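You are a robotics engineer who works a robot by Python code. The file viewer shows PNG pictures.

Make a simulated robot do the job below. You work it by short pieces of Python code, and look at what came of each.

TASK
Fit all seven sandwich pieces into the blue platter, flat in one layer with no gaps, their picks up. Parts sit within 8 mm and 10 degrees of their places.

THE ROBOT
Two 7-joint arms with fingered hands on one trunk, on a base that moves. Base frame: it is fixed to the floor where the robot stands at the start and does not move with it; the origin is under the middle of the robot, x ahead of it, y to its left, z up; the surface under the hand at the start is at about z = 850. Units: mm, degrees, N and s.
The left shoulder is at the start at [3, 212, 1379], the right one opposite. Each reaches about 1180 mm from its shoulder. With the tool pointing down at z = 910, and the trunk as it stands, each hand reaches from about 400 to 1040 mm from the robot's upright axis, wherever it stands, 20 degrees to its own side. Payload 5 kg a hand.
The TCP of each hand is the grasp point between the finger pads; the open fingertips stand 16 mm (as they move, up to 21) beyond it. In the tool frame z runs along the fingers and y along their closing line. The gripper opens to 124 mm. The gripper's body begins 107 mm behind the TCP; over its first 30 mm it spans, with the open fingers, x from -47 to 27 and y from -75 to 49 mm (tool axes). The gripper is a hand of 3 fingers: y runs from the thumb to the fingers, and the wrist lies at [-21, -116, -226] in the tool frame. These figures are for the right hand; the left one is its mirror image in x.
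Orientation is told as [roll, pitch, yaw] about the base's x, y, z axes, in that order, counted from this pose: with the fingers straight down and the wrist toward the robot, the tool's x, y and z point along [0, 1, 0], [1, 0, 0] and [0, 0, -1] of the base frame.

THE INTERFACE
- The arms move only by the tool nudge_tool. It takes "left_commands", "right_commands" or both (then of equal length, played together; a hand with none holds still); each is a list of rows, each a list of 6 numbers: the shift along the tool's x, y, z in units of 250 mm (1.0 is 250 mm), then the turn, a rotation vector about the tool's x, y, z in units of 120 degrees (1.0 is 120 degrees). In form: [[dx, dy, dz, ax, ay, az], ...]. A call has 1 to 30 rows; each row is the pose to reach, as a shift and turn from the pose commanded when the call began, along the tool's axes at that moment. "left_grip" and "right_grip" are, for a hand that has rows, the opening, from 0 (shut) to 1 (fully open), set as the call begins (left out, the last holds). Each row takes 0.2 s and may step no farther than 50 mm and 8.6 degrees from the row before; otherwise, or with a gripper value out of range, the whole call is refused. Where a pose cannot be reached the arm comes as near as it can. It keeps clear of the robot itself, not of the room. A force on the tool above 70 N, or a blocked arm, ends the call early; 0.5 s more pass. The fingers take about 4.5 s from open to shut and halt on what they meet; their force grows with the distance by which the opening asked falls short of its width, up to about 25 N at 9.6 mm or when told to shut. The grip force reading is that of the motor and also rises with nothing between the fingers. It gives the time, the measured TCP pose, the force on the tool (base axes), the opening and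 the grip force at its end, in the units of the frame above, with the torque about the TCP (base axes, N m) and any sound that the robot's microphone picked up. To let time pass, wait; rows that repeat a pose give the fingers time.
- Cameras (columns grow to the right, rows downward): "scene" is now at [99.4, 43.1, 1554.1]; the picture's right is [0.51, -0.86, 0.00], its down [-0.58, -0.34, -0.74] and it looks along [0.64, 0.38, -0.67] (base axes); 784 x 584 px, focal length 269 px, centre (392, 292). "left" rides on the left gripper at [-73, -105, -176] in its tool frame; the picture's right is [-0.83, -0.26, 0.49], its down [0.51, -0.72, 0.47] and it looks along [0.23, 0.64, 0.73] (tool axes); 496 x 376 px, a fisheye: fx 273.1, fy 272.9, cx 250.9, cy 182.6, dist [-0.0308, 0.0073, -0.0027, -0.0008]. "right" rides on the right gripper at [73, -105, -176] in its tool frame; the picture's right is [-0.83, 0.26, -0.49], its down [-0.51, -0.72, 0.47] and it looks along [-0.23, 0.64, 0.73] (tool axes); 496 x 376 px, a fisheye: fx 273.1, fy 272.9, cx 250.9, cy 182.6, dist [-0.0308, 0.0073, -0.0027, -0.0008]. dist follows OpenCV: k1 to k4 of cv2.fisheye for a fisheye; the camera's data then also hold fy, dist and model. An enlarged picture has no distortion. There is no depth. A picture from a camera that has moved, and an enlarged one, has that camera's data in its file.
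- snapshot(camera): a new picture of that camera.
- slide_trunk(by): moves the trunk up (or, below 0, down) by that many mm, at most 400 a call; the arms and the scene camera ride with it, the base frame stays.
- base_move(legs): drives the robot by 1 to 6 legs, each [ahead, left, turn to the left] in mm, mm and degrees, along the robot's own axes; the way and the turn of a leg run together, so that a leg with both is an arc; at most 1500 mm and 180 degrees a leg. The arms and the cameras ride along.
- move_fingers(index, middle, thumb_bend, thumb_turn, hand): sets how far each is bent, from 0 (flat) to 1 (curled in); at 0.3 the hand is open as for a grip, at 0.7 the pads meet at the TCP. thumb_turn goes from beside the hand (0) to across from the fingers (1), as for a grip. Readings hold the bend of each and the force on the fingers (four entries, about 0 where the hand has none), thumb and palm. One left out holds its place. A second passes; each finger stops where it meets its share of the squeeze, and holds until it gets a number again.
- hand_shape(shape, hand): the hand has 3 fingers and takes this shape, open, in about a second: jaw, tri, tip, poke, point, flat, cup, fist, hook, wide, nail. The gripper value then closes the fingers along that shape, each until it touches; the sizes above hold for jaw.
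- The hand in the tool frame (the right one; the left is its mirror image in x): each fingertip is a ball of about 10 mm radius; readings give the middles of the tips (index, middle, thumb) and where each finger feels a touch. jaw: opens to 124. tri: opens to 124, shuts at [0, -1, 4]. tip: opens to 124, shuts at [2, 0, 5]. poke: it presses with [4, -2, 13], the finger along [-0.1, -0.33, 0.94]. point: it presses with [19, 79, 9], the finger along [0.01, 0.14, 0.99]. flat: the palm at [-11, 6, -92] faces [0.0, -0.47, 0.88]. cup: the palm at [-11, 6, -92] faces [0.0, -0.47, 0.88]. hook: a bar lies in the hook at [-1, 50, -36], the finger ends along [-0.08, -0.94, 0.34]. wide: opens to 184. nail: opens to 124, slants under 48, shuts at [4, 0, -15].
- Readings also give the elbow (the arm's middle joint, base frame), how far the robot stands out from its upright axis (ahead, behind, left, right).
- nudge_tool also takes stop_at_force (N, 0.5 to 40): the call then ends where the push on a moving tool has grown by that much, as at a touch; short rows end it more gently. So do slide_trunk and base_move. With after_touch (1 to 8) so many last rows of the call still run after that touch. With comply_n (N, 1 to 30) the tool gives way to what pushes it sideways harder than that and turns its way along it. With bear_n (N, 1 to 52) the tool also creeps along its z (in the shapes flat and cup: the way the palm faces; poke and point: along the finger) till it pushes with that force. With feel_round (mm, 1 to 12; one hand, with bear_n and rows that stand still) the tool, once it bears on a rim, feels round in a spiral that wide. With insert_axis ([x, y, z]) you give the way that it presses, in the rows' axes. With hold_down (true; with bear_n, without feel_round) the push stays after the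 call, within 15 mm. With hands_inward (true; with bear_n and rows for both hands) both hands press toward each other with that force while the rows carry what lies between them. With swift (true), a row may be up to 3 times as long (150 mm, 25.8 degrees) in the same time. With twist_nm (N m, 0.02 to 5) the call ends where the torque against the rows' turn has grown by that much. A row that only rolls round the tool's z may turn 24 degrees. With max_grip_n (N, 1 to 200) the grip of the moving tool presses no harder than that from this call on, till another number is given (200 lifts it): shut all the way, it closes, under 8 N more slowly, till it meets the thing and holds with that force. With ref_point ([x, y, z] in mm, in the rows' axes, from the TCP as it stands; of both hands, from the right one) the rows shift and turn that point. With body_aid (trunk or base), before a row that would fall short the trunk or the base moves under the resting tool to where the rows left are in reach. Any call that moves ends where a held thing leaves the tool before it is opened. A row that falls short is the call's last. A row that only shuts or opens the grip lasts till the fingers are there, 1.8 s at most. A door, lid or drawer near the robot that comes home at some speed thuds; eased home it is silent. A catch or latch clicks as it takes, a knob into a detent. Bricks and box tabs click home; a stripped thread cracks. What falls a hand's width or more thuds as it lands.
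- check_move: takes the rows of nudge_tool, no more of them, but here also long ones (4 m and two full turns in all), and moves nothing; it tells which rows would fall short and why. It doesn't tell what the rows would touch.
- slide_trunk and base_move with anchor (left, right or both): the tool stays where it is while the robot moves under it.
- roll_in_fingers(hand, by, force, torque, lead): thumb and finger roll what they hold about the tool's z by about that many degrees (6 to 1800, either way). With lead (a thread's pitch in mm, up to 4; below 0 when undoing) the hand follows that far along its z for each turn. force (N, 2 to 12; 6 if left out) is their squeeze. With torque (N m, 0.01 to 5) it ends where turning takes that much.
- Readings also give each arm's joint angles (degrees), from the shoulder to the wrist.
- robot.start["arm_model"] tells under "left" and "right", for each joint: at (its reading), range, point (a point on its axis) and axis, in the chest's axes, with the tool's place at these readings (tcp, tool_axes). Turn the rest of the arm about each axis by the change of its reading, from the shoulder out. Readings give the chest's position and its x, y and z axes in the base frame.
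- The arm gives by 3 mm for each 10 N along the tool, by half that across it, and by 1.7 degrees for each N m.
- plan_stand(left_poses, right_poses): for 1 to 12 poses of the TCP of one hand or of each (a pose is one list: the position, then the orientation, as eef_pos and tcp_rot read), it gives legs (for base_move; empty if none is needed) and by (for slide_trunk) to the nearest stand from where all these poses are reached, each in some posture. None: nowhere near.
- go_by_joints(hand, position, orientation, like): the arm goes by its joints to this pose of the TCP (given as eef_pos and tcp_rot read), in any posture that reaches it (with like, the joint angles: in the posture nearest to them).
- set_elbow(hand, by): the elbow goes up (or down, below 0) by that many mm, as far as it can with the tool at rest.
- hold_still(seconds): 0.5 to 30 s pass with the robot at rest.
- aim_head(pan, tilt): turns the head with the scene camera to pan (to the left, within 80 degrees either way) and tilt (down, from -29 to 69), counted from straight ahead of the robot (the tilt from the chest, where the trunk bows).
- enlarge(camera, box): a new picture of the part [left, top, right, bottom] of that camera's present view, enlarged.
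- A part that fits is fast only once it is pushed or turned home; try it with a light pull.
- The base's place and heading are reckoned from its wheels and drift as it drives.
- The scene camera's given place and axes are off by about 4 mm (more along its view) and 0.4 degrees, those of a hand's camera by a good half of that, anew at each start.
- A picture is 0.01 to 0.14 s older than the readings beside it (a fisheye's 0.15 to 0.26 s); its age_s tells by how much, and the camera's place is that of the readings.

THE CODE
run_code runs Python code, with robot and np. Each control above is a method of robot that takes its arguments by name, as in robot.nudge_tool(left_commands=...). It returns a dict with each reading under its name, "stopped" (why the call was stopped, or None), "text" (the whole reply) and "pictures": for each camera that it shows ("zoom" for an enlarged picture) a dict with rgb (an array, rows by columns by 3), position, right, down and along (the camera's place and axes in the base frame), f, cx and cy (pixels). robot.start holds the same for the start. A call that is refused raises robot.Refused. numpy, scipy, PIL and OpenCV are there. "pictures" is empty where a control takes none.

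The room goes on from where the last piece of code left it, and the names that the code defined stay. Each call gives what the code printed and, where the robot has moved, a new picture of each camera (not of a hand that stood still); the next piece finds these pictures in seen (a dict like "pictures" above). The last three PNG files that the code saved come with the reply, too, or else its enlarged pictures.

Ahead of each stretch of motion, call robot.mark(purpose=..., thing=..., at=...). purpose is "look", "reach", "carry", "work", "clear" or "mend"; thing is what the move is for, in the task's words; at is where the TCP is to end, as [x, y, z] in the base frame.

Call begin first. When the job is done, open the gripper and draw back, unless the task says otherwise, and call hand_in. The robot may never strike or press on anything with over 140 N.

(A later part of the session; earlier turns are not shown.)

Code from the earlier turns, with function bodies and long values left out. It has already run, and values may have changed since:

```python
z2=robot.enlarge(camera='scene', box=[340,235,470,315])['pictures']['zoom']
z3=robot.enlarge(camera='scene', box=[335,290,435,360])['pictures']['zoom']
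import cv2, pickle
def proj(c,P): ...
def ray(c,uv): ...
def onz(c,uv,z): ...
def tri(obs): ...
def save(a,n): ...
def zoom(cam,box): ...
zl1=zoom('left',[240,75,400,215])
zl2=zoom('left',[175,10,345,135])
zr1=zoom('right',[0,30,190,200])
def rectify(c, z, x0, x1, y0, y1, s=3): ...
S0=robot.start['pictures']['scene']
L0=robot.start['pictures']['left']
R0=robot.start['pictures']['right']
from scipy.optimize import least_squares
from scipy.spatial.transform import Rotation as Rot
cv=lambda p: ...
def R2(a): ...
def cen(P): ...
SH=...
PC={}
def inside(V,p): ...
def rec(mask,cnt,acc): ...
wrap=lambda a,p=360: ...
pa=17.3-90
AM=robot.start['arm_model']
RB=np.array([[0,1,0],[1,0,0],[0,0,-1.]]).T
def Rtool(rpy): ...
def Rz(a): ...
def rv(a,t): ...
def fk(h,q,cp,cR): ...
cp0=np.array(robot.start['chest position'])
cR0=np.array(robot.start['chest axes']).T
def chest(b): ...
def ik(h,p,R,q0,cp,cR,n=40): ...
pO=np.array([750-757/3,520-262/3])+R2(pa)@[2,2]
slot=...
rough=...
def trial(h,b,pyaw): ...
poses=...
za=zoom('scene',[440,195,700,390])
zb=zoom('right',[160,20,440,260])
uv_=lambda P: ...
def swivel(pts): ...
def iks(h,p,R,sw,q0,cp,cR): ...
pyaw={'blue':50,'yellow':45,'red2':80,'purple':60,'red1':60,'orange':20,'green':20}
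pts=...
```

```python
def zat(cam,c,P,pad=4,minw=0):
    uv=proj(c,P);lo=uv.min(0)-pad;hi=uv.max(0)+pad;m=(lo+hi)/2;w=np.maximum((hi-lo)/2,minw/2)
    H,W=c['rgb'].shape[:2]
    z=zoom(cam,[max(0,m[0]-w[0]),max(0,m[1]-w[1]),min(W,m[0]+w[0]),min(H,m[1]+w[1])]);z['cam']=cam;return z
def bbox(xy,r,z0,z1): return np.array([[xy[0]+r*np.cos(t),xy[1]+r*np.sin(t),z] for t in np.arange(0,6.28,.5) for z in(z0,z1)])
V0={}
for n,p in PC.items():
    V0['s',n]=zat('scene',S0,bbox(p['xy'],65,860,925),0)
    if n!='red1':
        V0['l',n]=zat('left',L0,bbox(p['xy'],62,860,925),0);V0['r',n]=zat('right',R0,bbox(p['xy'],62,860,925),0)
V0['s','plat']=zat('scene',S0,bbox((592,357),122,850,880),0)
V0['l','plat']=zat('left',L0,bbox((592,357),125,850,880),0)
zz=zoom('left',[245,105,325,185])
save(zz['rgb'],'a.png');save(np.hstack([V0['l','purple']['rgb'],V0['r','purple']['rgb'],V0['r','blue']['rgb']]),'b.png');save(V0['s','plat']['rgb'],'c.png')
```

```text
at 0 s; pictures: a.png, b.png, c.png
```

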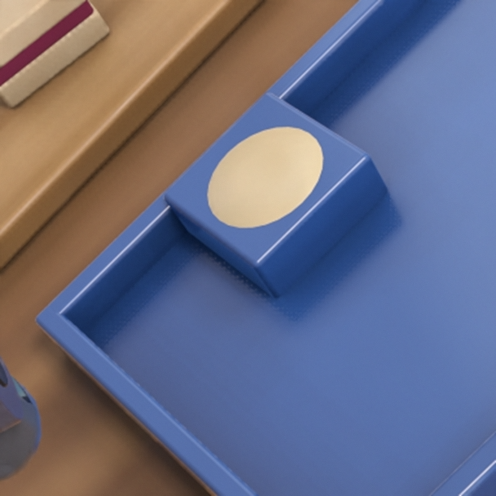

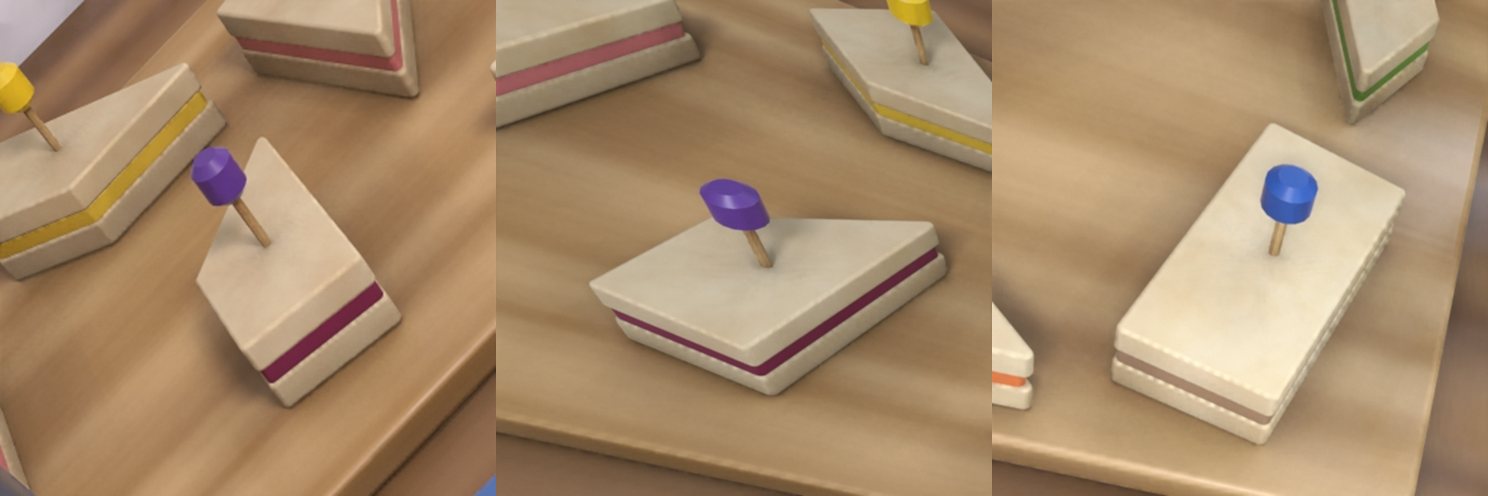

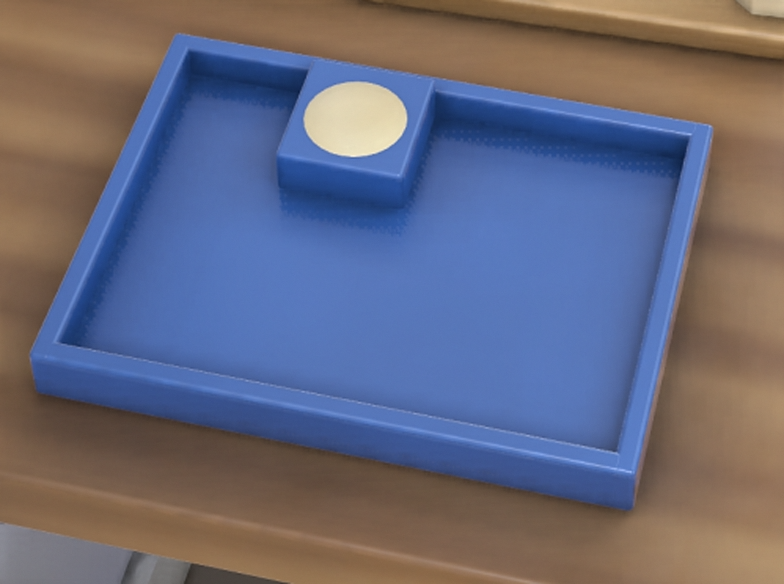

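```python
from scipy.ndimage import map_coordinates, gaussian_filter1d
X={};PRI={}
def par(n,v,s): X[n]=np.atleast_1d(np.array(v,float));PRI[n]=(X[n].copy(),np.ones(len(X[n]))*s)
par('scene',[0]*6,[4,4,8,.4,.4,.4]);par('left',[0]*6,[2.3,2.3,4.5,.25,.25,.25]);par('right',[0]*6,[2.3,2.3,4.5,.25,.25,.25])
par('pd',[47,1,28,10.5,17.5,1],[3,2,3,3,3,.3])   # unit, inset, height, stripe lo, stripe hi, filling inset
par('kd',[8,50,62,66,4.5],[1,4,4,4,1])     # knob r, z0, z1, ztop, rtop (above the piece's bottom)
par('td',[192,145,8,24,4,-47,0,25.5,25,19],[5,5,1,4,3,3,3,3,4,2]) # inner W,H, rim, rim height, floor, cup x0,x1,y0, cup height, dip r
par('zb',862,10);par('zt',850,10)
for n,p in PC.items(): par(n,[*p['xy'],p['a']],[30,30,20])
par('plat',[*(pO+R2(pa)@[94,70.5]),pa],[30,30,10])
def cc(c):
    e=X[c['cam']];R=np.c_[c['right'],c['down'],c['along']];d=dict(c)
    P=c['position']+R@e[:3];R=R@Rot.from_rotvec(np.radians(e[3:])).as_matrix()
    if 'jit' in c:
        j=X[c['jit']];Rj=Rot.from_rotvec(np.radians(j[3:])).as_matrix();o=c.get('jo',P);P=o+Rj@(P-o)+j[:3];R=Rj@R
    d['position']=P;d['right'],d['down'],d['along']=R.T;return d
def offs(V,d):
    E=np.roll(V,-1,0)-V;E=E/np.linalg.norm(E,axis=1)[:,None];N=np.c_[E[:,1],-E[:,0]];Np=np.roll(N,1,0)
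    return V-d*(N+Np)/(1+(N*Np).sum(1))[:,None],N
SHC={s:np.array(V,float)-cen(V)[0] for s,V in SH.items()}
def poly(n,extra=0): return offs(SHC[PC[n]['s']]*X['pd'][0],X['pd'][1]+extra)
def pose(key):
    p=X[key]
    if len(p)==6: return np.array(p[:3]),Rot.from_rotvec(np.radians([p[3],p[4],0])).as_matrix()@Rz(p[5])
    z=X['zt'][0] if key.startswith('plat') else X['zt'][0]+X['td'][4] if '@in' in key else X['zb'][0]
    return np.r_[p[:2],z],Rz(p[2])
def sil(a,b,N,z,up,C,rb=1.2):
    # silhouette line of a rounded edge
    A=np.r_[a-rb*N,z-up*rb];B=np.r_[b-rb*N,z-up*rb];t=B-A;w=C-A
    m=np.array([t[1]*w[2],-t[0]*w[2],t[0]*w[1]-t[1]*w[0]]);m/=np.sqrt(m@m)
    if m[0]*N[0]+m[1]*N[1]+m[2]*up<0:m=-m
    return A+rb*m,B+rb*m
TH=np.arange(48)*np.pi/24;CI=np.c_[np.cos(TH),np.sin(TH)]
def model(key,C):
    # C camera in the object's frame -> dict id:(A,B,visible), round part
    n=key.split('@')[0];L={}
    if n=='plat':
        W,H,t,h,f,x0,x1,y0,hc,rd=X['td'];Vi=np.array([[-W,-H],[W,-H],[W,H],[-W,H]])/2;Vo,N=offs(Vi,-t)
        Vc=np.array([[x0,y0],[x1,y0],[x1,H/2],[x0,H/2]])
        for i in range(4):
            j=(i+1)%4;s=(C[:2]-Vo[i])@N[i]/C[2]
            L['ot',i]=(*sil(Vo[i],Vo[j],N[i],h,1,C),s<-.03);L['ob',i]=(*sil(Vo[i],Vo[j],N[i],0,-1,C),s>.03)
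            s=-(C[:2]-Vi[i])@N[i]/C[2]
            L['it',i]=(*sil(Vi[i],Vi[j],-N[i],h,1,C),s<-.03)
            L['ic',i]=(np.r_[Vi[i]+.35*N[i],h-.35],np.r_[Vi[j]+.35*N[i],h-.35],s>.03)
            if i!=2:
                s=(C[:2]-Vc[i])@N[i]/C[2]
                L['ct',i]=(*sil(Vc[i],Vc[j],N[i],hc,1,C),s<-.03);L['cc',i]=(np.r_[Vc[i]-.35*N[i],hc-.35],np.r_[Vc[j]-.35*N[i],hc-.35],s>.1)
                L['cb',i]=(np.r_[Vc[i],f],np.r_[Vc[j],f],s>.2)
        return L,np.c_[CI*rd+[(x0+x1)/2,y0+(x1-x0)/2+X['dy'][0]],np.full(48,hc+.3)]
    u,d,h,h1,h2,fi=X['pd'];V,N=poly(n)
    for i in range(len(V)):
        j=(i+1)%len(V);s=(C[:2]-V[i])@N[i]/C[2]
        L['top',i]=(*sil(V[i],V[j],N[i],h,1,C),s<-.02);L['bot',i]=(*sil(V[i],V[j],N[i],0,-1,C),s>.15)
        L['sh',i]=(*sil(V[i],V[j],N[i],h2,-1,C),s>.35);L['sl',i]=(np.r_[V[i]-fi*N[i],h1],np.r_[V[j]-fi*N[i],h1],s>.35)
    r,z0,z1,zt,rt=X['kd']
    return L,np.vstack([np.c_[CI*a,np.full(48,z)] for a,z in((r,z0),(r,z1),(rt,zt))])
par('dy',0,3)
def find(img,p,nr,half,rng,kind):
    t=np.array([-nr[1],nr[0]]);ss=np.arange(-rng-5,rng+5.01,.5);tt=np.linspace(-half,half,max(3,int(half)))
    G=p+ss[:,None,None]*nr+tt[None,:,None]*t
    if G.min()<1 or G[...,0].max()>img.shape[1]-2 or G[...,1].max()>img.shape[0]-2:return
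    pr=np.stack([map_coordinates(img[...,k],[G[...,1],G[...,0]],order=1).mean(1) for k in range(3)],1)
    g=gaussian_filter1d(pr,1.6,axis=0,order=1)*2;lum=g.mean(1)
    if kind in('knob','ot','ob','sh','sl'): m=np.linalg.norm(g-.7*lum[:,None],axis=1)*2
    elif kind in('top','bot'): m=np.linalg.norm(g,axis=1)*(g[:,1]<0)
    else: m=np.linalg.norm(g,axis=1)
    pk=[i for i in range(10,len(ss)-10) if m[i]>=m[i-1] and m[i]>m[i+1] and m[i]>4]
    if not pk:return
    i=max(pk,key=lambda i:m[i]*np.exp(-.5*(ss[i]/rng*1.3)**2));s=ss[i]+.5*.5*(m[i-1]-m[i+1])/(m[i-1]-2*m[i]+m[i+1])
    ci,co=pr[i-7],pr[i+7]
    bread=lambda c:c[0]>60 and 1.04<c[0]/(c[2]+1)<1.9 and .72<c[1]/c[0]<1.03
    blue=lambda c:c[2]>1.35*c[0] and c[2]>1.25*c[1]
    if kind in('top','bot','sh') and not bread(ci):return
    if kind=='sl' and not bread(co):return
    if kind in('ot','ob','ct','cc','cb') and not blue(ci):return
    if kind in('it','ic','cc','cb') and not blue(co):return
    if kind=='ic' and not blue(ci):return
    return p+s*nr
def measure(v,key,rng):
    c=cc(v);t,R=pose(key);C=R.T@(c['position']-t);L,K=model(key,C);out=[];img=v['rgb'].astype(np.float32)
    sc=c['f']/((t+[0,0,20]-c['position'])@c['along'])
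    ok=lambda P,k:True if 'occ' not in v else v['occ'](c,key,P,k)
    for id_,(A,B,vis) in L.items():
        if not vis:continue
        ln=np.linalg.norm(B-A);ns=max(3,int(ln/(14 if key[:4]=='plat' else 9)))
        for s in (4+(np.arange(ns)+.5)/ns*(ln-8))/ln:
            P=A+s*(B-A)
            if id_[0] in('it','ic','ot') and id_[1]==2 and X['td'][5]-9<P[0]<X['td'][6]+9:continue
            e=(B-A)/ln*3;uv=proj(c,np.array([P-e,P,P+e])@R.T+t);d=uv[2]-uv[0];hl=np.linalg.norm(d)/2;d/=2*hl
            if not ok(R@P+t,id_[0]):continue
            nr=np.array([-d[1],d[0]]);q=find(img,uv[1],nr,hl,rng*sc,id_[0])
            if q is not None: out.append((id_,s,q,nr/sc*(.5 if id_[0] in('ic','it','cc','cb','ct','bot') else 1)))
    U=proj(c,K@R.T+t)
    for a in np.arange(20)*np.pi/10:
        nr=np.array([np.cos(a),np.sin(a)]);i=np.argmax(U@nr)
        if not ok(R@K[i]+t,'knob'):continue
        q=find(img,U[i],nr,1.5,rng*sc,'knob')
        if q is not None: out.append((('knob',i),0,q,nr/sc*.8))
    return out
def resid(v,key,ms):
    if not ms:return np.zeros(0)
    c=cc(v);t,R=pose(key);L,K=model(key,R.T@(c['position']-t))
    P=np.array([K[i[1]] if i[0]=='knob' else L[i][0]+s*(L[i][1]-L[i][0]) for i,s,_,_ in ms])
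    return ((proj(c,P@R.T+t)-np.array([m[2] for m in ms]))*np.array([m[3] for m in ms])).sum(1)
def solve(blocks,free,its=4,sig=.3):
    # blocks: (function, names that it depends on)
    ix={};n=0
    for k in free: ix[k]=n;n+=len(X[k])
    for _ in range(its):
        H=np.zeros((n,n));g=np.zeros(n);rs=[]
        for f,dep in blocks:
            r=f();rs.append(r);J=np.zeros((len(r),n))
            for k in dep:
                if k in ix:
                    for i in range(len(X[k])):
                        X[k][i]+=.01;J[:,ix[k]+i]=(f()-r)/.01;X[k][i]-=.01
            w=1/(1+(r/(1.5*sig))**2)/sig**2;H+=J.T@(J*w[:,None]);g+=J.T@(w*r)
        for k in free:
            s=slice(ix[k],ix[k]+len(X[k]));H[s,s]+=np.diag(1/PRI[k][1]**2);g[s]+=(X[k]-PRI[k][0])/PRI[k][1]**2
        d=np.linalg.solve(H,-g)
        for k in free:X[k]+=d[ix[k]:ix[k]+len(X[k])]
    sd=np.sqrt(np.diag(np.linalg.inv(H)));r=np.concatenate(rs)
    return np.median(np.abs(r)),len(r),{k:sd[ix[k]:ix[k]+len(X[k])] for k in free}
def deps(v,k): return [v['cam'],k,v.get('jit'),'zt','zb']+(['td','dy'] if k[:4]=='plat' else ['pd','kd']+(['td'] if '@in' in k else []))
def fit(obs,free,rngs=(3,1.5,1),show=True,extra=[]):
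    for rg in rngs:
        bl=list(extra)
        for v,k in obs:
            ms=measure(v,k,rg);v.setdefault('ms',{})[k]=ms;bl.append((lambda v=v,k=k,ms=ms:resid(v,k,ms),deps(v,k)))
        m,n,sd=solve(bl,free,3,max(.3,rg/4))
    if show:
        print('median res %.2f n %d'%(m,n))
        for k in free:print(' ',k,np.array2string(X[k],precision=2),'+-',np.array2string(sd[k],precision=2))
def overlay(v,keys,s=1):
    im=cv2.resize(v['rgb'],None,fx=s,fy=s,interpolation=cv2.INTER_CUBIC).copy();c=cc(v);I=lambda p:tuple(int(a) for a in np.round(((p+.5)*s-.5)*16))
    for key in keys:
        t,R=pose(key);L,K=model(key,R.T@(c['position']-t))
        for A,B,vis in L.values():
            if vis:
                uv=proj(c,np.array([A,B])@R.T+t);cv2.line(im,I(uv[0]),I(uv[1]),(0,255,0),1,cv2.LINE_AA,4)
        U=cv2.convexHull(proj(c,K@R.T+t).astype(np.float32))[:,0]
        for a,b in zip(U,np.roll(U,1,0)):cv2.line(im,I(a),I(b),(0,255,0),1,cv2.LINE_AA,4)
        for m in v.get('ms',{}).get(key,[]):cv2.circle(im,I(m[2]),24,(255,0,0),-1,cv2.LINE_AA,4)
    return im
for z,cm in((z2,'scene'),(z3,'scene'),(zl1,'left'),(zl2,'left'),(zr1,'right')):z['cam']=cm
def ptblock(v,key,loc,uv):
    def f():
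        c=cc(v);t,R=pose(key);P=t+R@loc();return (proj(c,P)[0]-uv)/c['f']*((P-c['position'])@c['along'])
    return f,deps(v,key)
bl=[]
for k,o in pts.items():
    w=k.split()
    for v,uv in o:
        if w[0]=='knob':bl.append(ptblock(v,w[1],lambda:np.array([0,0,58.]),uv))
        if w[0]=='base':bl.append(ptblock(v,w[1],lambda:np.array([0,0,28.]),uv))
        if w[0]=='plat':bl.append(ptblock(v,'plat',lambda w=w:np.array([(X['td'][0]/2+8)*(1 if w[1][1]=='R' else -1),(X['td'][1]/2+8)*(1 if w[1][0]=='F' else -1),X['td'][3]*(w[2]=='top')]),uv))
fr=['scene','left','right','zb','zt','td','plat']+list(PC)
print(solve(bl,fr,10,1.)[:2])
for k in fr:print(k,X[k])
obs0=[(v,k[1]) for k,v in V0.items()]+[(zz,'plat')];zz['cam']='left'
fit(obs0,fr+['pd','kd','dy'],(4,2.5,1.5,1))
save(np.hstack([overlay(V0['l','purple'],['purple']),overlay(V0['r','purple'],['purple']),overlay(zz,['plat'])]),'a.png');save(np.hstack([overlay(V0['s','plat'],['plat']),overlay(V0['s','orange'],['orange'])]),'b.png')
```

```text
Traceback (most recent call last):
  File "code12", line 153, in <module>
    for k,o in pts.items():
               ^^^^^^^^^
AttributeError: 'numpy.ndarray' object has no attribute 'items'. Did you mean: 'item'?
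at 0 s; pictures: none, as the robot has not moved
```

```python
PTS={
'knob yellow':[(z2,(351,156)),(zl2,(112,297)),(zr1,(233,178))],
'knob red2':[(z2,(503,206)),(zl2,(205,225)),(zr1,(336,243))],
'knob green':[(z2,(701.5,208)),(zl2,(282,129)),(zr1,(450.5,275))],
'knob blue':[(z2,(679,333)),(zl2,(364.5,146.5)),(zr1,(422,343))],
'knob orange':[(z2,(520,350)),(zl2,(315,229.5)),(zr1,(316.5,339))],
'knob purple':[(z2,(324,282)),(zl2,(184.5,327)),(zr1,(164,259))],
'knob red1':[(z2,(157,190)),(zr1,(10,139))],
'base orange':[(z2,(517,386)),(zl2,(327,258.5)),(zr1,(319,356))],
'base blue':[(z2,(673,369)),(zl2,(375,177)),(zr1,(418,358))],
'base purple':[(z2,(324,319)),(zl2,(201,350.5)),(zr1,(177,282))],
'base red2':[(z2,(500,241)),(zl2,(219,249)),(zr1,(337,262))],
'plat FR top':[(z3,(669,192)),(zl1,(236,96)),(zr1,(276,439))],
'plat FL top':[(z3,(225,116)),(zl1,(31,295))],
'plat NL top':[(z3,(103,381)),(zl1,(168,425))],
'plat NR top':[(z3,(607,481)),(zl1,(430,173))],
'plat NR bot':[(z3,(604,513)),(zl1,(432,198))],
'plat NL bot':[(z3,(107,414)),(zl1,(178,439))]}
import time;t0=time.time()
bl=[]
for k,o in PTS.items():
    w=k.split()
    for v,uv in o:
        if w[0]=='knob':bl.append(ptblock(v,w[1],lambda:np.array([0,0,58.]),uv))
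        if w[0]=='base':bl.append(ptblock(v,w[1],lambda:np.array([0,0,28.]),uv))
        if w[0]=='plat':bl.append(ptblock(v,'plat',lambda w=w:np.array([(X['td'][0]/2+8)*(1 if w[1][1]=='R' else -1),(X['td'][1]/2+8)*(1 if w[1][0]=='F' else -1),X['td'][3]*(w[2]=='top')]),uv))
fr=['scene','left','right','zb','zt','td','plat']+list(PC)
print(solve(bl,fr,10,1.)[:2])
for k in fr:print(k,X[k])
obs0=[(v,k[1]) for k,v in V0.items()]+[(zz,'plat')];zz['cam']='left'
fit(obs0,fr+['pd','kd','dy'],(4,2.5,1.5,1))
print(time.time()-t0)
save(np.hstack([overlay(V0['l','purple'],['purple']),overlay(V0['r','purple'],['purple']),overlay(zz,['plat'])]),'a.png');save(np.hstack([overlay(V0['s','plat'],['plat']),overlay(V0['s','orange'],['orange'])]),'b.png')
```

```text
(np.float64(0.3059189488290792), 90)
scene [ 1.8  1.5  2.3  0.2  0.2 -0. ]
left [-2.3  0.7 -1.2  0.  -0.1  0. ]
right [ 0.9  1.2  1.3  0.   0.  -0.3]
zb [861.6]
zt [846.9]
td [192.  144.4   8.   21.1   4.  -47.    0.   25.5  25.   19. ]
plat [605.4 361.7 -72.9]
red1 [827.  591.9   2.8]
red2 [ 930.1  383.7 -149.9]
blue [865.6 234.3   5.5]
purple [798.1 445.    6.7]
yellow [ 928.9  500.1 -113.8]
orange [802.  310.5 111.6]
green [995.6 268.9  -6.3]
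median res 0.04 n 1568
  scene [ 3.09 -0.94  3.43  0.08  0.1   0.1 ] +- [1.95 1.61 3.87 0.05 0.12 0.1 ]
  left [-2.59  0.45 -1.87  0.03 -0.03  0.14] +- [1.62 1.87 2.64 0.08 0.08 0.11]
  right [ 0.11  2.29  3.1   0.04 -0.27 -0.14] +- [1.88 1.66 2.73 0.09 0.08 0.12]
  zb [864.04] +- [3.29]
  zt [851.02] +- [3.36]
  td [192.6  144.93   6.88  22.6    4.86 -47.6   -0.11  24.93  24.57  19.02] +- [1.21 0.93 0.11 0.31 0.76 0.34 0.17 0.41 0.41 0.13]
  plat [601.81 361.73 -72.92] +- [2.46 1.72 0.15]
  red1 [824.17 591.37   2.72] +- [3.52 2.77 0.19]
  red2 [ 925.8   383.12 -150.45] +- [3.91 2.16 0.16]
  blue [861.76 234.77   5.83] +- [3.53 1.94 0.18]
  purple [794.8  443.93   6.31] +- [3.28 2.14 0.17]
  yellow [ 925.44  498.94 -114.66] +- [3.97 2.51 0.19]
  orange [798.41 310.56 110.95] +- [3.23 1.85 0.18]
  green [991.13 268.98  -6.08] +- [4.23 2.14 0.19]
  pd [47.85  0.99 28.47 10.82 17.15  0.83] +- [0.32 0.07 0.2  0.13 0.13 0.07]
  kd [ 6.8  52.46 62.54 65.56  3.99] +- [0.06 0.34 0.41 0.47 0.3 ]
  dy [0.63] +- [0.31]
4.073540925979614
at 0 s; pictures: a.png, b.png
```

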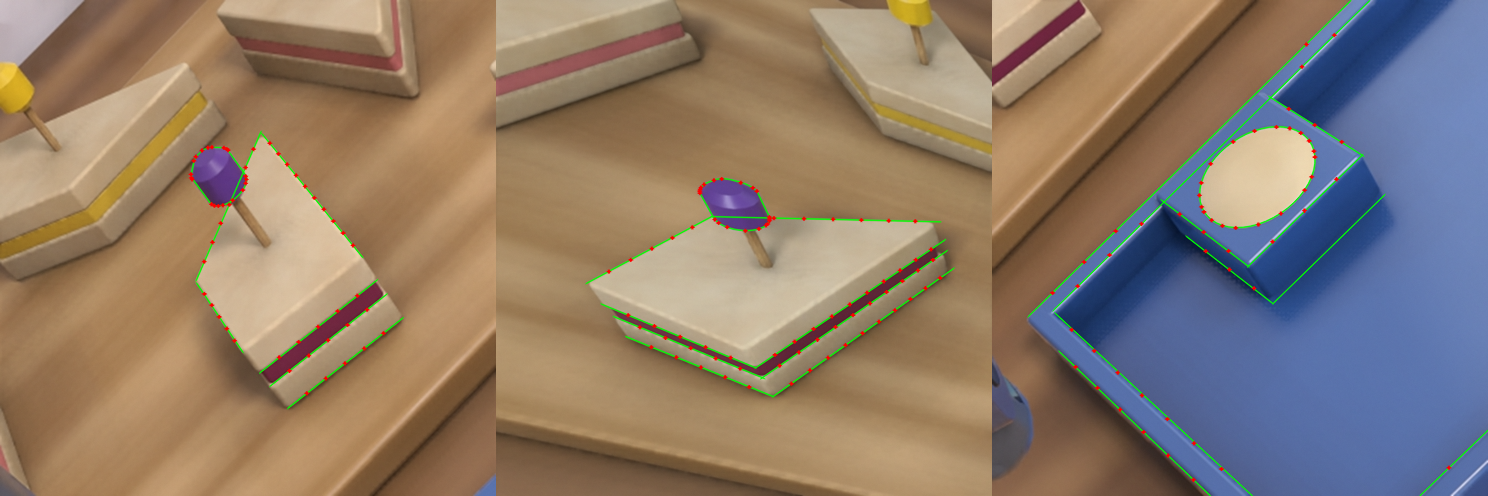

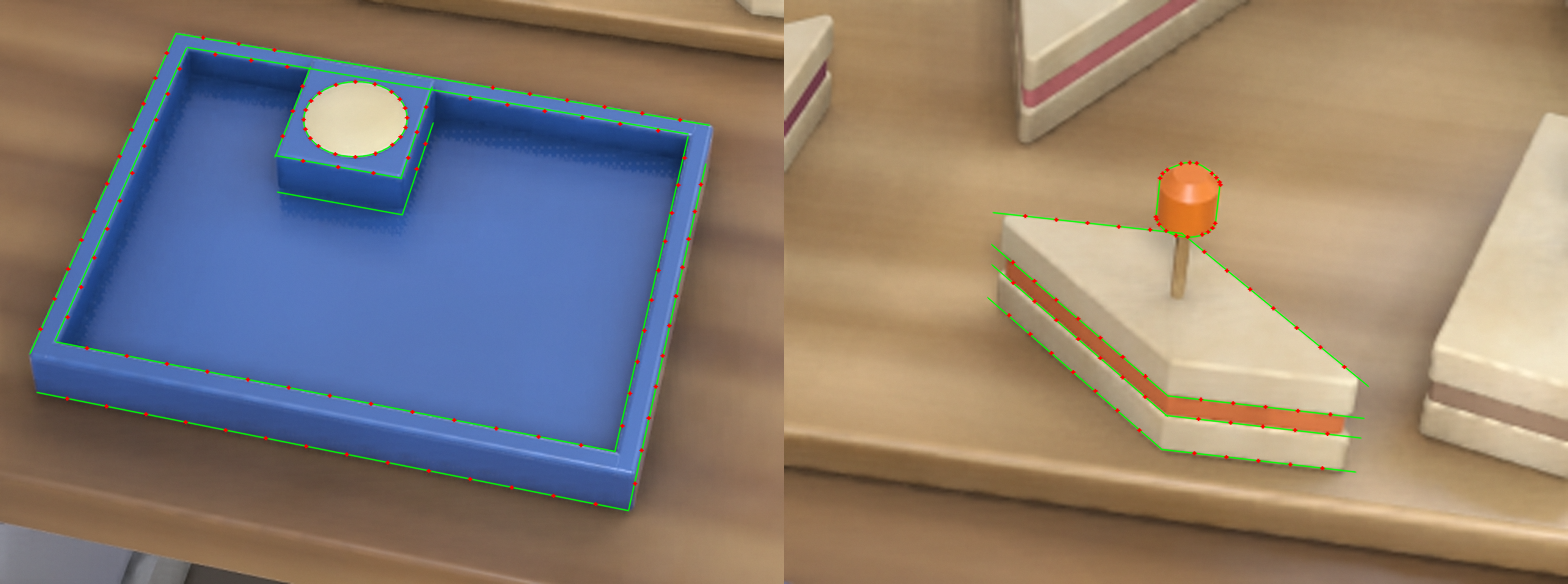

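```python
robot.mark(purpose='look',thing='floor to the right of the base',at=[383.5,462.9,1045.0])
r=robot.aim_head(pan=-55,tilt=58);print(r['text'])
```

```text
t: 2.0
left_eef_pos: [383.4, 462.9, 1045.0]
left_tcp_rot: [0.0, 0.1, 0.1]
left_wrist_force: [-0.4, 0.3, 0.0]
left_torque: [-0.02, 0.0, -0.01]
left_grip_width: 123.8
left_grasp_force: 0.2
left_shape: jaw
left_bend: [0.3, 0.3, 0.3, 0.97]
left_finger forces: [0.0, 0.1, 0.0, 0.1, 0.1, 0.1]
left_fingertips: [[-9.0, 71.3, 4.8], [15.6, 71.2, 4.4], [0.3, -72.4, 2.4]]
left_joint angles: [9.3, 11.4, 43.1, 138.4, 33.6, -113.9, -18.9]
left_elbow: [50.0, 329.6, 917.2]
right_eef_pos: [712.6, 69.1, 1082.1]
right_tcp_rot: [-0.1, 0.1, 0.1]
right_wrist_force: [1.0, 0.3, 1.3]
right_torque: [0.01, -0.01, 0.0]
right_grip_width: 123.7
right_grasp_force: 0.0
right_shape: jaw
right_bend: [0.3, 0.3, 0.3, 0.97]
right_finger forces: [0.1, 0.1, 0.0, 0.0, 0.0, 0.0]
right_fingertips: [[9.7, 70.8, 4.5], [-16.6, 71.7, 4.8], [-0.6, -72.8, 2.1]]
right_joint angles: [76.2, 21.8, -72.8, 99.2, 37.2, -89.3, 69.3]
right_elbow: [432.8, -356.5, 1231.4]
trunk travel left (down, up): [-563.0, 0.0]
robot x, y, heading: [1.2, 1.6, -0.2]
stands out: [808.0, 260.0, 542.0, 439.0]
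chest position: [-17.6, -0.8, 1379.9]
chest axes: [[0.9931, 0.0, -0.1172], [0.0, 1.0, 0.0], [0.1172, 0.0, 0.9931]]
head pan, tilt: [-55.1, 58.0]
at 2 s; pictures: scene
```

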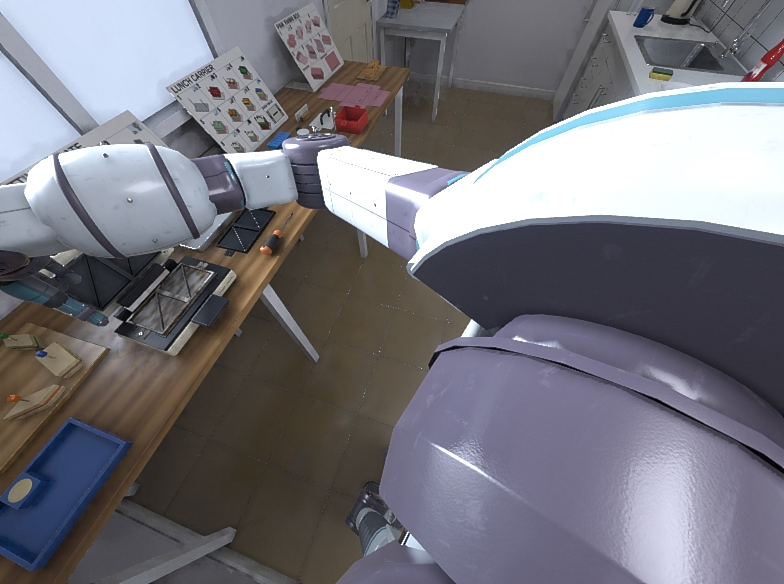

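```python
robot.mark(purpose='reach',thing='sandwich pieces',at=[595,204,1045])
r=robot.aim_head(pan=50,tilt=38)
r=robot.base_move(legs=[[165,-190,-8]]);print(r['text']);last=r
```

```text
t: 6.7
left_eef_pos: [596.5, 206.3, 1045.6]
left_tcp_rot: [-0.1, -0.1, -7.6]
left_wrist_force: [0.0, 0.2, 0.4]
left_torque: [-0.02, -0.01, 0.0]
left_grip_width: 123.8
left_grasp_force: 0.2
left_shape: jaw
left_bend: [0.3, 0.3, 0.3, 0.97]
left_finger forces: [0.0, 0.0, 0.1, 0.1, 0.0, 0.1]
left_fingertips: [[-9.0, 71.3, 4.8], [15.6, 71.2, 4.4], [0.3, -72.4, 2.4]]
left_joint angles: [9.3, 11.4, 43.2, 138.4, 33.6, -113.9, -18.9]
left_elbow: [245.9, 119.6, 914.9]
right_eef_pos: [868.2, -228.0, 1082.5]
right_tcp_rot: [-0.1, -0.1, -7.7]
right_wrist_force: [-0.6, 0.0, -0.4]
right_torque: [-0.06, -0.05, 0.02]
right_grip_width: 123.7
right_grasp_force: 0.1
right_shape: jaw
right_bend: [0.3, 0.3, 0.3, 0.97]
right_finger forces: [0.0, 0.1, 0.1, 0.0, 0.0, 0.0]
right_fingertips: [[9.7, 70.8, 4.5], [-16.6, 71.7, 4.8], [-0.6, -72.8, 2.1]]
right_joint angles: [76.2, 21.8, -72.8, 99.2, 37.2, -89.2, 69.3]
right_elbow: [539.0, -614.9, 1227.3]
trunk travel left (down, up): [-564.0, 0.0]
robot x, y, heading: [155.3, -198.8, -7.8]
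stands out: [807.0, 260.0, 544.0, 437.0]
chest position: [135.9, -197.8, 1380.4]
chest axes: [[0.9841, -0.1342, -0.1162], [0.1349, 0.9909, -0.0013], [0.1153, -0.0144, 0.9932]]
head pan, tilt: [50.1, 38.0]
at 7 s; pictures: scene, right, left
```

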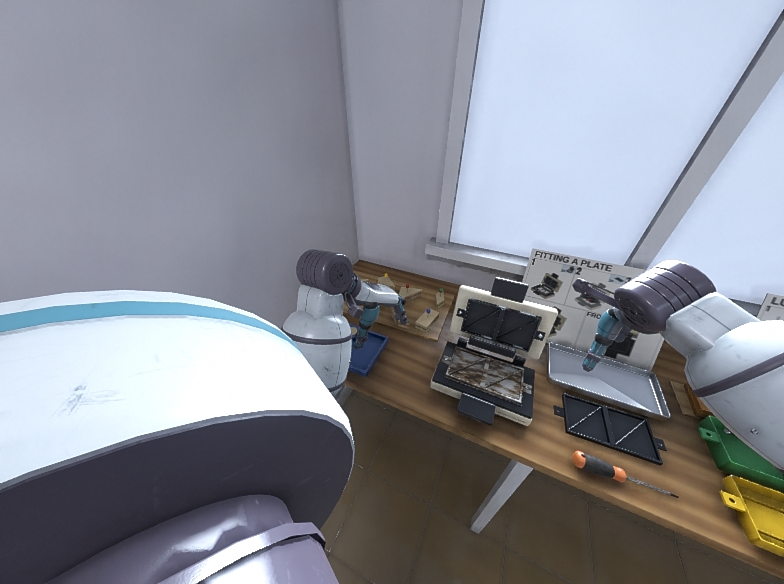

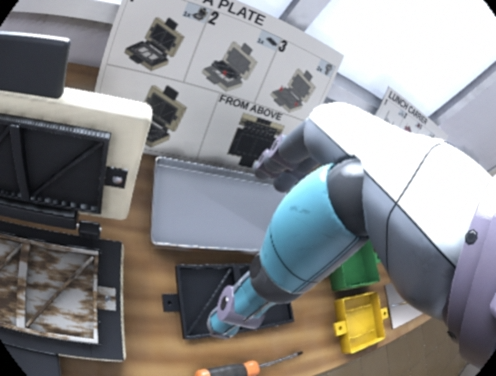

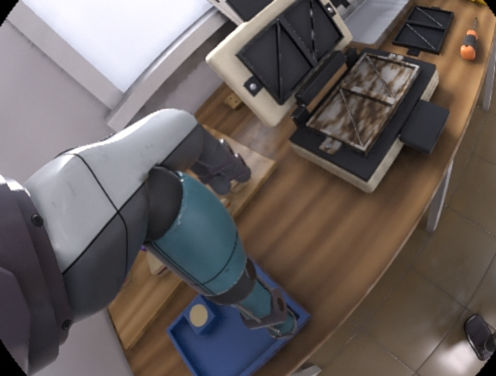

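```python
par('odo',[0]*6,[10,10,1.5,.1,.1,1])
for v,k in obs0: v['jit']='odo';v['jo']=np.array([100.,-100,1000])
NJ=[0]
def newjit(r,s=(.5,.5,.5,.1,.1,.1)):
    NJ[0]+=1;n='j%d'%NJ[0];par(n,[0]*6,np.array(s));return n,np.array(r['left_eef_pos'],float)
def corners(key):
    t,R=pose(key);n=key.split('@')[0]
    if n=='plat':P=[[a*104,b*80,z] for a in(-1,0,1) for b in(-1,0,1) for z in(0,25)]
    else:P=[[*p,z] for p in poly(n)[0] for z in(0,29)]+[[a,b,66] for a in(-7,7) for b in(-7,7)]
    return np.array(P)@R.T+t
def shot(cam,c,key,jit=None,pad=4):
    c=dict(c,cam=cam);z=zat(cam,cc(c),corners(key) if isinstance(key,str) else key,pad)
    if jit:z['jit'],z['jo']=jit
    return z
S1=seen['scene'];L1=seen['left'];j=newjit(last)
o1=[(shot('scene',S1,'blue'),'blue'),(shot('scene',S1,'green'),'green'),(shot('scene',S1,'plat'),'plat'),(shot('left',L1,'plat',j),'plat')]
save(np.vstack([np.hstack([overlay(v,[k]) for v,k in o1[:2]]),np.hstack([overlay(o1[2][0],['plat']),cv2.copyMakeBorder(overlay(o1[3][0],['plat']),0,88,0,288,0)])]),'a.png')
cp1=np.array(last['chest position']);cR1=np.array(last['chest axes']).T
pyaw={'blue':22,'red2':68,'purple':55,'yellow':45,'red1':55,'green':-3,'orange':30}
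for sw in(15,35):
  for n,y in pyaw.items():
    for xy,yy in((X[n][:2],y),(rough[n][1]+[5,0],y+rough[n][2])):
        q,e,pp=iks('left',np.r_[xy,925],Rtool([0,0,yy]),sw,[20,30,20,90,0,-70,0],cp1,cR1);print(sw,n,round(yy),q,round(e,3),uv_(pp[3]),uv_(pp[5]))
```

```text
15 blue 22 [ 21.3  20.   16.9 101.3   6.6 -84.9  13.9] 0.0 [384.3  46.9 954.8] [ 775.3  -24.5 1150.5]
15 blue -56 [  11.8   25.    43.7   99.7   56.8 -112.3  -69.1] 0.0 [331.8 128.8 958.6] [ 717.   234.  1150.5]
15 red2 68 [ 35.9  25.5  13.9  76.7 -14.7 -89.   50.7] 0.0 [ 485.8   43.5 1020.9] [ 908.1    9.5 1150.5]
15 red2 -35 [   3.7   17.3   48.1  114.7   51.4 -104.7  -51.2] 0.0 [250.7 104.  928.2] [ 620.   206.2 1150.5]
15 purple 55 [ 19.4  25.   30.4  95.3  -3.7 -86.9  29.7] 0.0 [383.9  97.6 969.2] [ 786.9  129.3 1150.5]
15 purple -24 [  -0.4   13.2   53.8  120.6   49.2 -103.1  -46.3] 0.0 [205.   92.2 919.4] [ 560.3  221.1 1150.5]
15 yellow 45 [ 35.7  32.7  22.7  67.9   2.2 -73.1  20.7] 0.0 [ 493.3  102.5 1048.2] [ 920.3  161.3 1150.5]
15 yellow -4 [  3.8  20.8  56.  108.   41.5 -94.1 -36.2] 0.0 [261.2 132.4 940.6] [ 616.3  294.  1150.5]
15 red1 55 [ 27.3  34.8  33.8  73.3   1.3 -75.8  22.1] 0.0 [ 448.9  145.1 1031.2] [ 859.5  261.  1150.5]
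15 red1 -21 [   0.7   18.1   61.8  111.7   51.  -103.8  -51.3] 0.0 [227.9 127.  933.4] [ 565.1  315.2 1150.5]
15 green -3 [ 38.   26.3  13.4  72.8  25.  -74.2 -15.4] 0.0 [ 498.9   44.  1032.7] [ 925.1   17.4 1150.5]
15 green 21 [ -1.8  11.   53.2 124.   25.2 -90.4 -11.5] 0.0 [186.7  80.7 915.4] [ 541.8  202.8 1150.5]
15 orange 30 [ 15.5  20.3  25.8 106.1   6.2 -86.5  14.5] 0.0 [345.7  73.  944.5] [ 737.2   50.5 1150.5]
15 orange 26 [ -0.7  11.8  47.9 123.9  19.  -89.6  -3.2] 0.0 [199.4  79.8 915.6] [ 564.3  168.7 1150.5]
35 blue 22 [ 18.2  34.6   5.  101.3  16.8 -81.6  29.7] 0.0 [ 397.7  152.1 1000.4] [ 775.3  -24.5 1150.5]
35 blue -56 [  0.9  36.4  35.7  99.7  71.  -98.1 -61.9] 0.0 [ 299.1  228.1 1003.6] [ 717.   234.  1150.5]
35 red2 68 [ 34.4  37.3  -1.5  76.7   0.7 -90.5  63.4] 0.0 [ 490.8  124.9 1056.8] [ 908.1    9.5 1150.5]
35 red2 -35 [ -8.6  28.9  41.2 114.7  62.6 -90.1 -41.7] 0.0 [212.3 215.2 977.4] [ 620.   206.2 1150.5]
35 purple 55 [ 12.3  37.9  20.   95.3   8.3 -86.3  45. ] 0.0 [ 371.4  197.2 1012.7] [ 786.9  129.3 1150.5]
35 purple -24 [-14.   23.9  47.1 120.6  59.1 -88.6 -35.7] 0.0 [156.2 204.3 969.6] [ 560.3  221.1 1150.5]
35 yellow 45 [ 32.2  43.    7.9  67.9  14.9 -71.4  32.7] 0.0 [ 483.1  173.7 1080.1] [ 920.3  161.3 1150.5]
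35 yellow -4 [ -9.9  30.3  49.4 108.   52.1 -81.8 -24.8] 0.0 [208.9 231.3 988.1] [ 616.3  294.  1150.5]
35 red1 55 [ 20.4  45.   21.8  73.3  13.8 -74.1  34.8] 0.0 [ 426.6  219.7 1065.7] [ 859.5  261.  1150.5]
35 red1 -21 [-14.   26.5  55.2 111.7  62.5 -89.5 -41.9] 0.0 [165.8 223.9 981.9] [ 565.1  315.2 1150.5]
35 green -3 [ 36.7  37.7  -2.4  72.8  37.2 -67.8  -4.3] 0.0 [ 502.7  121.3 1066.9] [ 925.1   17.4 1150.5]
35 green 21 [-15.3  22.   46.5 124.   32.4 -81.6   4.5] 0.0 [139.1 196.2 966. ] [ 541.8  202.8 1150.5]
35 orange 30 [  9.4  34.6  15.8 106.1  16.1 -83.3  30.8] 0.0 [345.6 183.2 991.5] [ 737.2   50.5 1150.5]
35 orange 26 [-13.1  24.   41.1 123.9  26.2 -82.5  13.6] 0.0 [162.6 199.1 966.2] [ 564.3  168.7 1150.5]
at 7 s; pictures: a.png
```

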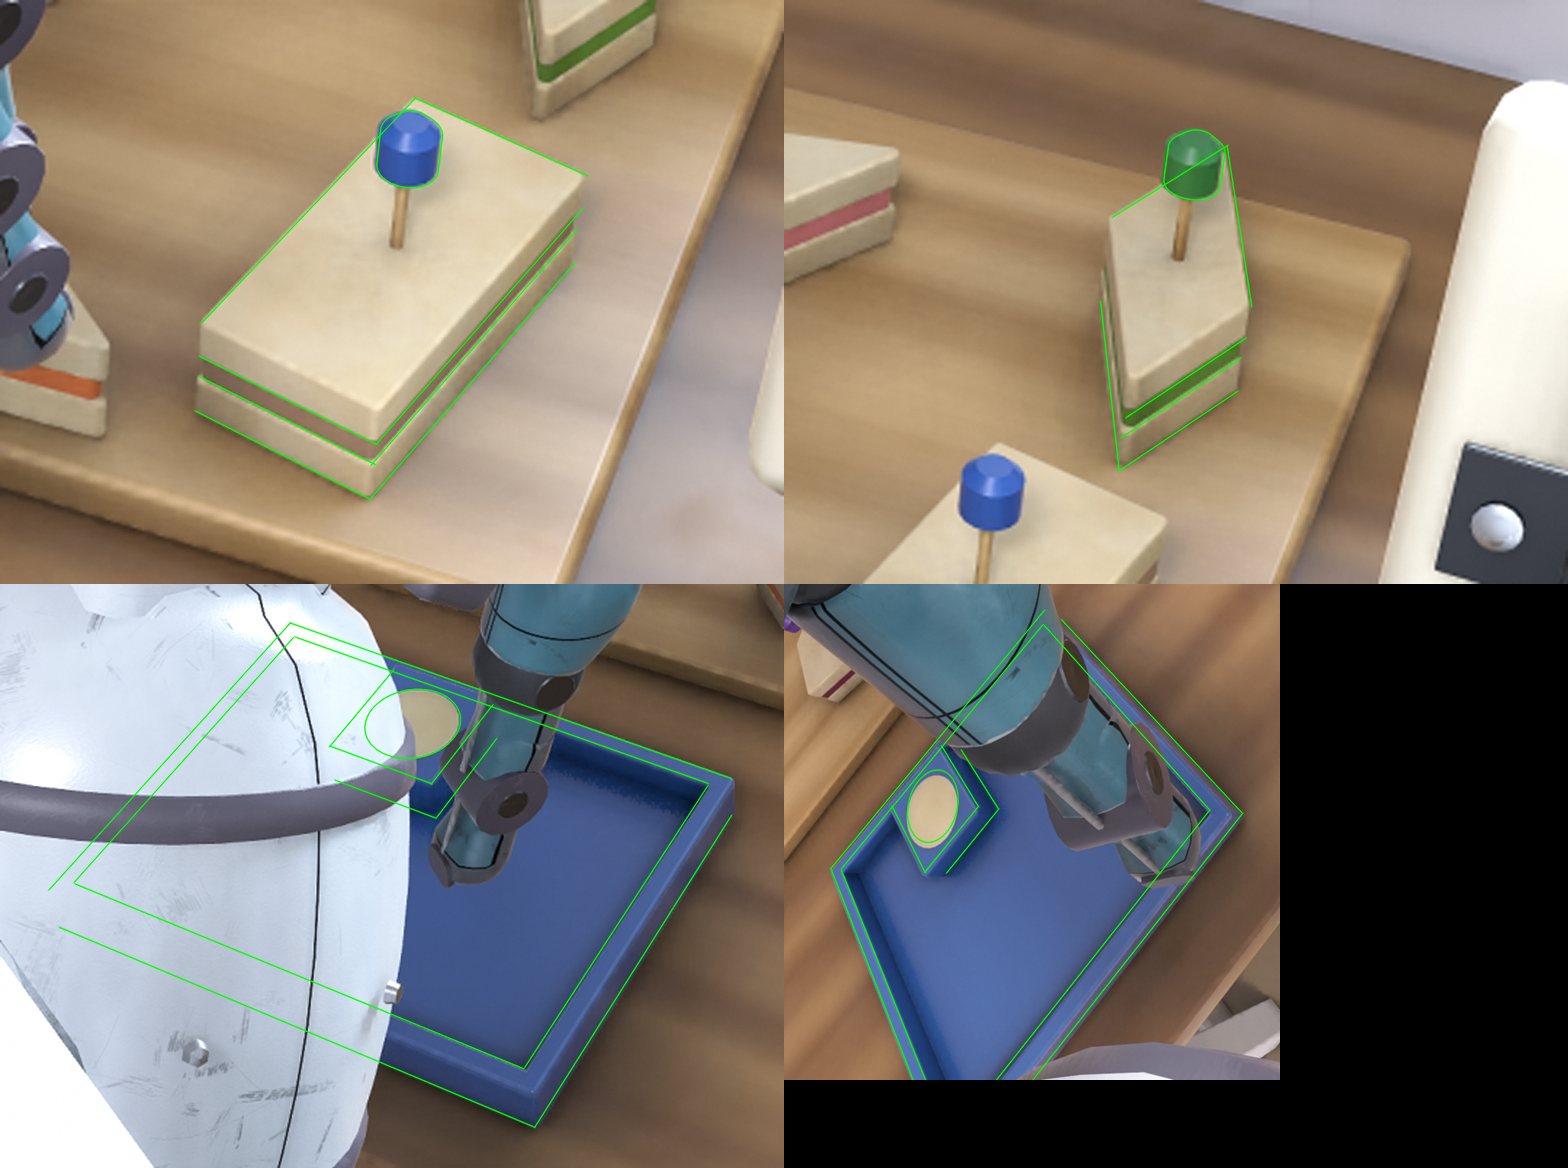

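```python
OBS=obs0+o1
def allfree(obs): return ['scene','left','right','zb','zt','td','pd','kd','dy']+sorted({k for v,k in obs})+sorted({v['jit'] for v,k in obs if 'jit' in v})
def refit(new,rngs=(3,1.5,.8),free=None,show=('scene','left','zb','zt','plat'),extra=[]):
    old=[(lambda v=v,k=k:resid(v,k,v['ms'][k]),deps(v,k)) for v,k in OBS if not any(v is w and k==kk for w,kk in new)]+list(extra)
    for v,k in new:
        if not any(v is w and k==kk for w,kk in OBS):OBS.append((v,k))
    fr=free or allfree(OBS)
    for rg in rngs:
        bl=list(old)
        for v,k in new:
            v.setdefault('ms',{})[k]=measure(v,k,rg);bl.append((lambda v=v,k=k:resid(v,k,v['ms'][k]),deps(v,k)))
        m,n,sd=solve(bl,fr,3,max(.25,rg/4))
    print('res',[(v['cam'][0],k,len(v['ms'][k]),round(float(np.median(np.abs(resid(v,k,v['ms'][k])))),2) if v['ms'][k] else None) for v,k in new])
    for k in dict.fromkeys(list(show)+[k for v,k in new]+[v['jit'] for v,k in new if 'jit' in v]):
        if k in sd:print(' ',k,np.array2string(X[k],precision=2),'+-',np.array2string(sd[k],precision=2))
refit(o1,show=('scene','left','zb','zt','odo','td','pd'))
def cur(): return np.array(last['left_eef_pos'],float),Rtool(last['left_tcp_rot'])
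def path(way,R1,step=42,rstep=7.5,rad=25,rot=(0,1),n=None):
    p0,R0=cur();W=[p0]+[np.array(w,float) for w in way];P=[W[0]]
    for i in range(1,len(W)-1):
        a,b=W[i-1]-W[i],W[i+1]-W[i];la,lb=np.linalg.norm(a),np.linalg.norm(b)
        A=W[i]+a/la*min(rad if abs(a[2])>.9*la else 2.5*rad,la*.5);B=W[i]+b/lb*min(rad if abs(b[2])>.9*lb else 2.5*rad,lb*.5)
        P+=[(1-t)**2*A+2*t*(1-t)*W[i]+t*t*B for t in np.linspace(0,1,12)]
    P=np.array(P+[W[-1]]);s=np.r_[0,np.cumsum(np.linalg.norm(np.diff(P,axis=0),axis=1))];w=Rot.from_matrix(R0.T@R1).as_rotvec(degrees=True)
    for k in range(n or 1,31):
        t=np.arange(1,k+1)/k;f=.35*t+.65*(1-np.cos(np.pi*t))/2
        Q=np.c_[[np.interp(f*s[-1],s,P[:,i]) for i in range(3)]].T;g=np.clip((f-rot[0])/(rot[1]-rot[0]),0,1)
        D=(Q-p0)@R0;A=g[:,None]*w
        if np.linalg.norm(np.diff(np.vstack([[0,0,0],D]),axis=0),axis=1).max()<=step and np.linalg.norm(np.diff(np.vstack([[0,0,0],A]),axis=0),axis=1).max()<=rstep:break
    return np.c_[D/250,A/120].tolist()
def brief(r):
    print('t',r['t'],'stop',r['stopped'],'pos',r['left_eef_pos'],'rot',r['left_tcp_rot'],'F',r['left_wrist_force'],'w',r['left_grip_width'],'g',r['left_grasp_force'],'ff',r['left_finger forces'])
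    print('  tips',r['left_fingertips'],'q',r['left_joint angles'],'elbow uv',uv_(np.array(r['left_elbow'])),'chest',r['chest position'])
    ex=[l for l in r['text'].split('\n') if l.split(':')[0] not in robot.start]
    if ex:print('  ',ex)
def go(rows,**k):
    global last
    last=robot.nudge_tool(left_commands=rows,**k);brief(last);return last
KN=np.array([4.,0,6])  # knob's place in the tool frame
def grasp_pos(n,yaw): return np.r_[X[n][:2],X['zb'][0]+58]-Rtool([0,0,yaw])@KN
g=grasp_pos('blue',22)+[0,0,30]
rows=path([g+[-15,-3,45],g],Rtool([0,0,22]),n=14)
print(robot.check_move(left_commands=rows)['text'])
robot.mark(purpose='reach',thing='rectangular sandwich piece (blue pick)',at=g.tolist())
go(rows,left_grip=.3);print(g)
```

```text
res [('s', 'blue', 75, 0.05), ('s', 'green', 45, 0.05), ('s', 'plat', 45, 0.13), ('l', 'plat', 55, 0.05)]
  scene [ 2.37 -2.05  8.87  0.06  0.12  0.18] +- [1.46 1.54 2.02 0.05 0.11 0.09]
  left [-3.64 -1.07 -0.03  0.05  0.03  0.23] +- [1.4  1.42 2.25 0.08 0.08 0.1 ]
  zb [866.87] +- [3.02]
  zt [852.99] +- [3.06]
  odo [ 1.84 -2.28 -0.17  0.   -0.03  0.16] +- [0.7  1.   0.76 0.05 0.04 0.03]
  td [191.33 143.93   6.88  22.63   6.67 -47.56  -0.26  23.6   25.57  18.84] +- [0.82 0.63 0.09 0.23 0.54 0.24 0.12 0.25 0.26 0.09]
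  pd [47.46  1.   28.27 10.75 17.01  0.8 ] +- [0.22 0.05 0.15 0.1  0.09 0.06]
  blue [859.87 235.51   5.88] +- [2.88 1.88 0.15]
  green [988.14 269.57  -6.02] +- [3.4  2.11 0.16]
  plat [602.74 361.12 -72.86] +- [2.13 2.02 0.14]
  j1 [ 0.41 -0.26  0.38  0.02 -0.03 -0.  ] +- [0.43 0.46 0.44 0.08 0.08 0.07]
every row is in reach
left fingertips at the last pose, as now bent (base frame): [[931.0, 248.0, 956.0], [921.0, 271.0, 955.0], [795.0, 203.0, 958.0]]
t 10.5 stop None pos [861.0, 229.8, 961.2] rot [0.0, 0.2, 21.6] F [-0.1, 0.0, 0.4] w 35.0 g 0.0 ff [0.0, 0.0, 0.0, 0.0, 0.0, 0.0]
  tips [[-7.4, 29.0, 5.6], [14.7, 27.3, 5.6], [-0.1, -28.8, 4.6]] q [23.7, 18.8, 18.4, 103.7, 5.7, -89.5, 11.4] elbow uv [396.9  30.  960.3] chest [137.8, -200.9, 1380.6]
   ["left joints allow a turn about the tool's z of: [210.0, -200.0]"]
[861.4 231.8 960.9]
at 11 s; pictures: scene, left
```

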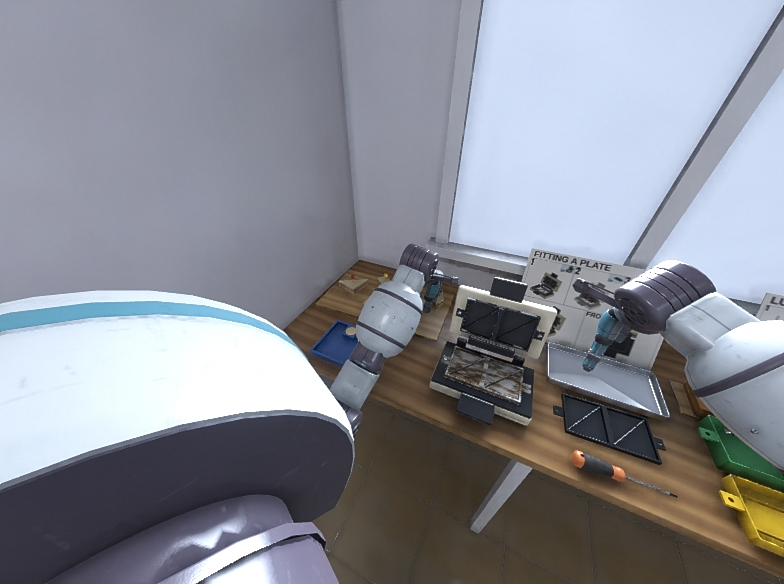

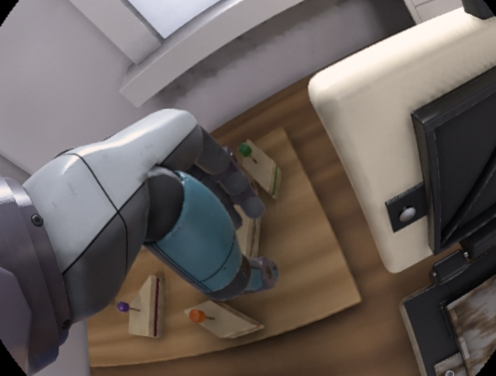

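```python
def tipsw(r=None):
    r=r or last;return np.array(r['left_fingertips'])@Rtool(r['left_tcp_rot']).T+r['left_eef_pos']
def drawtips(im,v,s=1):
    c=cc({k:v[k] for k in v if k!='jit'})
    for P in tipsw():
        d=P-c['position'];d/=np.linalg.norm(d);a=np.cross(d,[0,0,1]);a/=np.linalg.norm(a);b=np.cross(d,a)
        U=proj(c,P+10*(CI[:,:1]*a+CI[:,1:]*b));cv2.polylines(im,[np.round(U*s*16).astype(np.int32)],True,(255,255,0),1,cv2.LINE_AA,4)
    return im
def side(*ims):
    H=max(i.shape[0] for i in ims);return np.hstack([cv2.copyMakeBorder(i,0,H-i.shape[0],0,0,0) for i in ims])
S=seen['scene'];L=seen['left'];j=newjit(last)
B=np.vstack([corners('blue'),tipsw()+12,tipsw()-12])
vs=shot('scene',S,B);vl=shot('left',L,B,j)
o2=[(vs,'blue'),(shot('scene',S,'red1'),'red1'),(shot('scene',S,'plat'),'plat')]+[(shot('left',L,n,j),n) for n in('green','orange','purple')]
save(side(drawtips(overlay(vs,['blue']),vs),drawtips(overlay(vl,['blue']),vl)),'a.png')
save(side(*[overlay(v,[k]) for v,k in o2[3:]]),'b.png')
print(S1['position'],S['position'],S1['along'].tolist(),S['along'].tolist())
```

```text
[ 244.3 -145.  1560.6] [ 245.6 -147.7 1560.7] [0.5834, 0.5299, -0.6154] [0.5831, 0.5307, -0.6151]
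at 11 s; pictures: a.png, b.png
```

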